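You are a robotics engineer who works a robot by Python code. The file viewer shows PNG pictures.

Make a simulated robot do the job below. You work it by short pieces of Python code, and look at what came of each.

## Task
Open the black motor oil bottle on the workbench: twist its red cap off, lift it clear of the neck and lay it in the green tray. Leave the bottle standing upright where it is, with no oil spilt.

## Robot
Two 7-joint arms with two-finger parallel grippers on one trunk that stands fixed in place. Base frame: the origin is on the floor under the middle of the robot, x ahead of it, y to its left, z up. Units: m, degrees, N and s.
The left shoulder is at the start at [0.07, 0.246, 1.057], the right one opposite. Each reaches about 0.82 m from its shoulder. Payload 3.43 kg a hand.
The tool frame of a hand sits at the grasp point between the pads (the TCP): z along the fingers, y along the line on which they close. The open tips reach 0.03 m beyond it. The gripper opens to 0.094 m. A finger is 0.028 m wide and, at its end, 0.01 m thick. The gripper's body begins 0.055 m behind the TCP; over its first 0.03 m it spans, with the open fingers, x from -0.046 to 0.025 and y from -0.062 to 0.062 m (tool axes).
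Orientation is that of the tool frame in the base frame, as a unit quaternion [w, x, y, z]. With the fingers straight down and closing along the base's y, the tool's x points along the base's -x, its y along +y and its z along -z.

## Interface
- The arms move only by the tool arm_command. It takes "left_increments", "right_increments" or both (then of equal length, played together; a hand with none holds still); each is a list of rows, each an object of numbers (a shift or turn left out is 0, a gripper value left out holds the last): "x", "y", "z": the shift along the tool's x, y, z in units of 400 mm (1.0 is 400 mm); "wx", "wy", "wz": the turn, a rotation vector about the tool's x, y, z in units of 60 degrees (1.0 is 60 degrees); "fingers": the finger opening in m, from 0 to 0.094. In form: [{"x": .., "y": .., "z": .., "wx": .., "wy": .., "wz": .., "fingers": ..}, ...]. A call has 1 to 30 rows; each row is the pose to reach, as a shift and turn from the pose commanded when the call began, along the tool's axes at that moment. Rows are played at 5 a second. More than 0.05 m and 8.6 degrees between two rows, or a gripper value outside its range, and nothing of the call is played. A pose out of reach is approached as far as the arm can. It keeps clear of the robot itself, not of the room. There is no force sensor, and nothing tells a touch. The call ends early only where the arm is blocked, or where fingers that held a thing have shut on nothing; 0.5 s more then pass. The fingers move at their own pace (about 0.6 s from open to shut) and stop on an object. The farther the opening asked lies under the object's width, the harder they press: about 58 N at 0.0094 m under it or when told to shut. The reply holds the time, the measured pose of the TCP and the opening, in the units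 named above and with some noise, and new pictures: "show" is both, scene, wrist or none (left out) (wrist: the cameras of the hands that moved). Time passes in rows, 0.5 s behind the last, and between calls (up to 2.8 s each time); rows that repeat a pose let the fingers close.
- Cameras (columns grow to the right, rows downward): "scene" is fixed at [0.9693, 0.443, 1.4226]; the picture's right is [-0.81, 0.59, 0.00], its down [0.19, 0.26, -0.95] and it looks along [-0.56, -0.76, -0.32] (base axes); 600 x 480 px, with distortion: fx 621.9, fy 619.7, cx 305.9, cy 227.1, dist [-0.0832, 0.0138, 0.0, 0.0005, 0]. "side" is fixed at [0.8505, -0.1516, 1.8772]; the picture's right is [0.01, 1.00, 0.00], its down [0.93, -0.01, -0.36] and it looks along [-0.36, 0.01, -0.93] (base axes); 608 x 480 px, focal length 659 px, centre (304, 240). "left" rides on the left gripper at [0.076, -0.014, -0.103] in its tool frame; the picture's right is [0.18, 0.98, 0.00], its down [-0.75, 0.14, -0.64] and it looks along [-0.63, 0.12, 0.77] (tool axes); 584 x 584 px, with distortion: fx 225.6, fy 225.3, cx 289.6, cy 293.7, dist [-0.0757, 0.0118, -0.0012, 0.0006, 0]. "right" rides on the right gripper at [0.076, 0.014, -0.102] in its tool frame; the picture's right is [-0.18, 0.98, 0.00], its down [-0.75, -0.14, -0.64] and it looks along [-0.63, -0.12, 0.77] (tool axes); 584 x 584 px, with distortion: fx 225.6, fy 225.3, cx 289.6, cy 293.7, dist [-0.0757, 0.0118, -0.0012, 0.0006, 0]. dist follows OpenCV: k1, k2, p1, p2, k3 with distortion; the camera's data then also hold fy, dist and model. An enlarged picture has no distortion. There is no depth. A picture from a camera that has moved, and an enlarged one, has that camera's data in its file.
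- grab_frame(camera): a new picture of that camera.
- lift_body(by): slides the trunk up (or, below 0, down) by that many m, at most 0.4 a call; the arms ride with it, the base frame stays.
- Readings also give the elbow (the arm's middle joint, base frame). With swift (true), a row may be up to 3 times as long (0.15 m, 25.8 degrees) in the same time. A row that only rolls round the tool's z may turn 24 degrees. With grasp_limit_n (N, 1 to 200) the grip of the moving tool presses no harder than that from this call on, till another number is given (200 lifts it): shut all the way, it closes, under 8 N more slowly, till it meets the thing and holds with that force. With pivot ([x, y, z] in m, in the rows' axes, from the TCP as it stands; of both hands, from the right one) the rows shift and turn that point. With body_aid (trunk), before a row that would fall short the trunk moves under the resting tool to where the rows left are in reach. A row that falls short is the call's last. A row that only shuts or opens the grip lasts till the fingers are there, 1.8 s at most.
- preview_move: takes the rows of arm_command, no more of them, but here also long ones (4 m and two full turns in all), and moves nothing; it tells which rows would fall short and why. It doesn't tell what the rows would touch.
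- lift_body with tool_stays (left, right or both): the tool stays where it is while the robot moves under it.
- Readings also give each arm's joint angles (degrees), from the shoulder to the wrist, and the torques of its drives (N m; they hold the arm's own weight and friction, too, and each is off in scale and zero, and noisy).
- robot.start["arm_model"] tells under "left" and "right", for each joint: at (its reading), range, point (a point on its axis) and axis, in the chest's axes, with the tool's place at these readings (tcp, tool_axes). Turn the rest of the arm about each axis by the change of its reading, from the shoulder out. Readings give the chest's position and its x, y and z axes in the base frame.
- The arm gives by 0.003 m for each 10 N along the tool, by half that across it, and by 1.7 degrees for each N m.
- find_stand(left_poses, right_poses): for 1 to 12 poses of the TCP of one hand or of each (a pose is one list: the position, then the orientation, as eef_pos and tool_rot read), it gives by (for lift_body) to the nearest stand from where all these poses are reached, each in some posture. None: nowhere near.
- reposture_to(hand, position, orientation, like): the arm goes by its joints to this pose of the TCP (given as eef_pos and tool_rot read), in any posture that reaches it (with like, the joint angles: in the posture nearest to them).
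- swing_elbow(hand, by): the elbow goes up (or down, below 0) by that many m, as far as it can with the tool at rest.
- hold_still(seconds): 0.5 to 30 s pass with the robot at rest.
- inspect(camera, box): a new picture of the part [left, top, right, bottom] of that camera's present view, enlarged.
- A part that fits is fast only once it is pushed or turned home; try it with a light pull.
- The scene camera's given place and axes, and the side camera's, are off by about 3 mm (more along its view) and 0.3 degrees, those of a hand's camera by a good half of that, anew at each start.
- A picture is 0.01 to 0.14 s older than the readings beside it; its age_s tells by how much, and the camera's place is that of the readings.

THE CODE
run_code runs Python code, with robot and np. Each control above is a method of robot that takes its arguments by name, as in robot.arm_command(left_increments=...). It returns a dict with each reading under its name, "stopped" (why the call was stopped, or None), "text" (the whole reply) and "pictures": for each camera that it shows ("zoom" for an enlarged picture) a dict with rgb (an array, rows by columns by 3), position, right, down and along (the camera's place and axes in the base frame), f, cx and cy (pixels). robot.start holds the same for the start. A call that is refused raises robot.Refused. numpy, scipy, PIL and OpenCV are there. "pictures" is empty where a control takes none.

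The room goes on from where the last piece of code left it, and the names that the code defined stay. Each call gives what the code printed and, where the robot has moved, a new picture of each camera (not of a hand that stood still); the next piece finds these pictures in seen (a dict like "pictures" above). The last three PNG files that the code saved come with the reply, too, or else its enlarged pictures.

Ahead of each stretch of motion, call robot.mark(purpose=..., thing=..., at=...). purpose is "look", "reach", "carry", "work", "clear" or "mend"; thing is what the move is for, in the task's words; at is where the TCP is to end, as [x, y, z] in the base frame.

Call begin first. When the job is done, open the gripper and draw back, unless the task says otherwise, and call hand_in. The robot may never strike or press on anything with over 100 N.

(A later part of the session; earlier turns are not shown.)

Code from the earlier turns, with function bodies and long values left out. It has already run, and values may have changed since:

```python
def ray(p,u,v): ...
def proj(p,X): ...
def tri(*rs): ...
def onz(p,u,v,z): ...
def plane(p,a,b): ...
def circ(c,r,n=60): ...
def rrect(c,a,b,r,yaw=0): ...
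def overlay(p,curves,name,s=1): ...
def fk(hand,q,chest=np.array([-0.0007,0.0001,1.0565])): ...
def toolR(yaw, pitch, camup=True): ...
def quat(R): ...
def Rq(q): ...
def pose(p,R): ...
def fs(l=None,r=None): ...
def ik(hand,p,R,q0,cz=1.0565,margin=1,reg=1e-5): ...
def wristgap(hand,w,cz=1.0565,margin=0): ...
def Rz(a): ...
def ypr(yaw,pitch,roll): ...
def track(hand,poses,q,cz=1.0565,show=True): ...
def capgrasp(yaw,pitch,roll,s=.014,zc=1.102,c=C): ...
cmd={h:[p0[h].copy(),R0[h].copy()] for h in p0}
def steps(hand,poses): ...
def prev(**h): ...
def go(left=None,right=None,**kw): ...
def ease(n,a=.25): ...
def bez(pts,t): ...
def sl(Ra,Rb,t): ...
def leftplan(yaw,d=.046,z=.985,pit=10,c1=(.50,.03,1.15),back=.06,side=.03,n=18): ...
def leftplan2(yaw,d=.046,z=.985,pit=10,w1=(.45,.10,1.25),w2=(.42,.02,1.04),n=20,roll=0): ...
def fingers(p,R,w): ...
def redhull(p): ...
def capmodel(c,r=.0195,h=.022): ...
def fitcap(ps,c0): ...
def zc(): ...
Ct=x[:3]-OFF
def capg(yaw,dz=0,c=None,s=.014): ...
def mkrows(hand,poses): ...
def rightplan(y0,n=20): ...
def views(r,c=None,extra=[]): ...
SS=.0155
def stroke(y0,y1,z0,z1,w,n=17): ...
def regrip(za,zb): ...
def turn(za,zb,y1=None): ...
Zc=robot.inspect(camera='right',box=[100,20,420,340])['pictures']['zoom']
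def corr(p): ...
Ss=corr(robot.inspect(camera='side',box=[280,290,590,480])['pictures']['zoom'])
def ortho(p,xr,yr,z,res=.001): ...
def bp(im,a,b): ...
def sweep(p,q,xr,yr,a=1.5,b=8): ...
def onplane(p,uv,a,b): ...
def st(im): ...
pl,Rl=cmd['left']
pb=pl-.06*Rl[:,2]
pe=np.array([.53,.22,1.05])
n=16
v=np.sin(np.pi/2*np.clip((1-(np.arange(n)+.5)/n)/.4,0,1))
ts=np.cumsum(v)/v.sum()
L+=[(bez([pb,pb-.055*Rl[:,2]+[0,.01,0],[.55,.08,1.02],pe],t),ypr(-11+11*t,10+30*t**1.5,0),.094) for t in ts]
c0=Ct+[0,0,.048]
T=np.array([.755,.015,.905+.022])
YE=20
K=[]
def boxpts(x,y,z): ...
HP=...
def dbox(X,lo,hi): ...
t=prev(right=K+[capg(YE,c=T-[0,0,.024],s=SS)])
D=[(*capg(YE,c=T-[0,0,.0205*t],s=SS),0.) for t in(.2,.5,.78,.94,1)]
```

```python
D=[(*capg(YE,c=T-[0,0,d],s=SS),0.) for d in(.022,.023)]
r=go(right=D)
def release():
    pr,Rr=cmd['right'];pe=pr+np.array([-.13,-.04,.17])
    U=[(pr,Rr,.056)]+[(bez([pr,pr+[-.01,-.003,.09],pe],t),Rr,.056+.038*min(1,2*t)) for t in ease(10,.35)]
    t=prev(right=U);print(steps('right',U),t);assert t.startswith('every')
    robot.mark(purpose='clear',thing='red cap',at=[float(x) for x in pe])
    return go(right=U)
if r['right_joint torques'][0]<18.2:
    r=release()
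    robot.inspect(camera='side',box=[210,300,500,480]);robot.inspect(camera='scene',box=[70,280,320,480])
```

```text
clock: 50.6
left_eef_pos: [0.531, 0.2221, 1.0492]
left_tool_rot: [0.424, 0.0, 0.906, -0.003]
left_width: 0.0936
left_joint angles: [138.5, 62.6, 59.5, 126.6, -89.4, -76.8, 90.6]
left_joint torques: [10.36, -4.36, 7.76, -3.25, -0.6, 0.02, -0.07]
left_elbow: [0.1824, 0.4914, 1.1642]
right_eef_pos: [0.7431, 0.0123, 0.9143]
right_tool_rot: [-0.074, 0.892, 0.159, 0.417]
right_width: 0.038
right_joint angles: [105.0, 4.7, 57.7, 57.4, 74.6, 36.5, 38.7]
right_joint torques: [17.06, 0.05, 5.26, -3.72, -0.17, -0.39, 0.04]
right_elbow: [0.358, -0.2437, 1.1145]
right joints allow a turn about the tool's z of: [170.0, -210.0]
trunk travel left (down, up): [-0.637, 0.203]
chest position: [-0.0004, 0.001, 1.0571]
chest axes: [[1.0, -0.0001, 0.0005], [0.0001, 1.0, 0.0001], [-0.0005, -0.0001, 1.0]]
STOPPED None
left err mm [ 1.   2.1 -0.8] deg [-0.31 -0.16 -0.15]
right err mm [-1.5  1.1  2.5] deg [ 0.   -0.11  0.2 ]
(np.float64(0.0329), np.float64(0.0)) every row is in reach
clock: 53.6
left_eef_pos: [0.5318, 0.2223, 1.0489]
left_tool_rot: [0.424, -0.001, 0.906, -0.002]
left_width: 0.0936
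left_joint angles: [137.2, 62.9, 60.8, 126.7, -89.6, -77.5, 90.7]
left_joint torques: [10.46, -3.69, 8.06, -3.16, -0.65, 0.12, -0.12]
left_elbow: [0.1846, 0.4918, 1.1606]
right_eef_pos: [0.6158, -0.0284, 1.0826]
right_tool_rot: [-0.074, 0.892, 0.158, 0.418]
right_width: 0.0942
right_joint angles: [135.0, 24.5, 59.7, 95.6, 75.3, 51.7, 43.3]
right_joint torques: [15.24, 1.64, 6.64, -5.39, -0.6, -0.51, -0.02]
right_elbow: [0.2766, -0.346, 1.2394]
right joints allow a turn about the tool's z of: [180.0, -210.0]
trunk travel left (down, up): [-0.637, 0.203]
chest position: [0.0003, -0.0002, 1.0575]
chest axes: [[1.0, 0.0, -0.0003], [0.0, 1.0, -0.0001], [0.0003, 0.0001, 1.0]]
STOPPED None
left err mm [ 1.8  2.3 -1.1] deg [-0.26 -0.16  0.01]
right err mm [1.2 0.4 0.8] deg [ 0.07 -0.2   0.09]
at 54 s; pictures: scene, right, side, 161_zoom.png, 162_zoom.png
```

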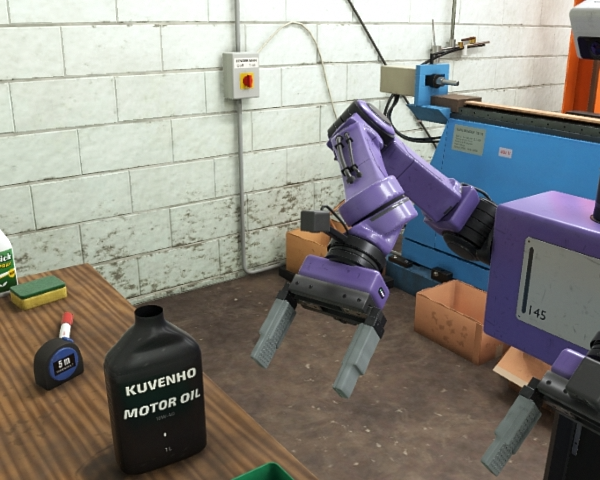

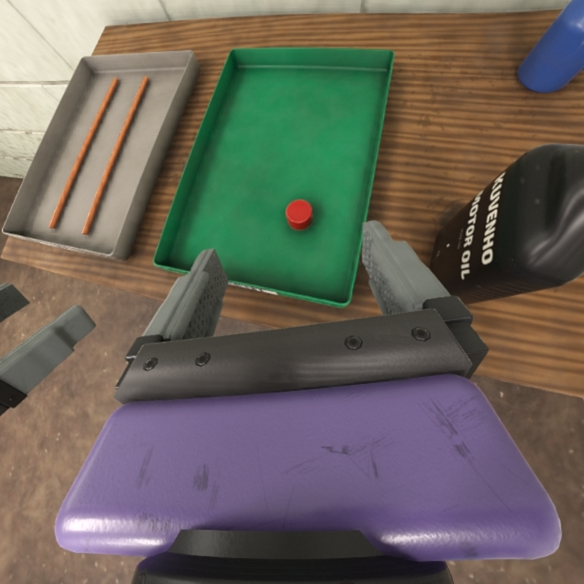

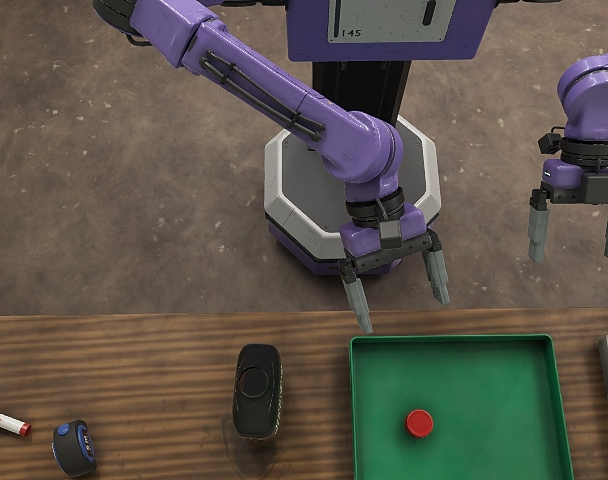

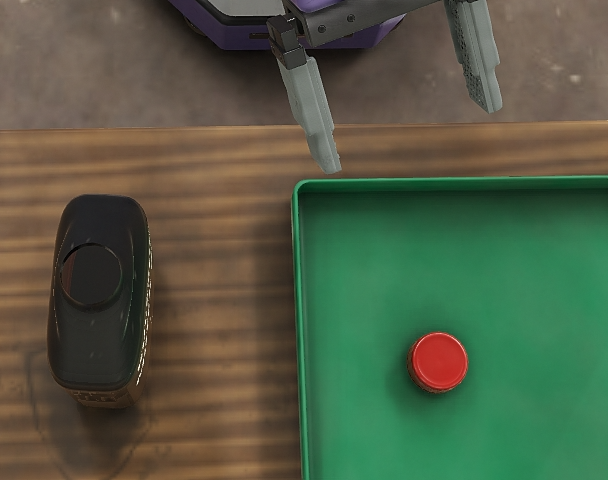

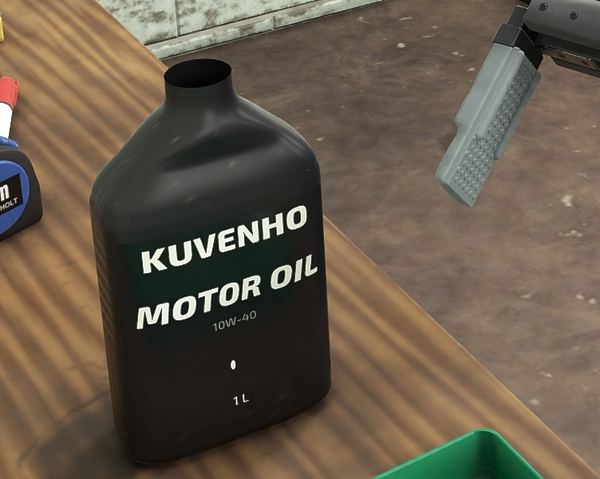

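Request:
hand_in()

```text
Handed in.
```

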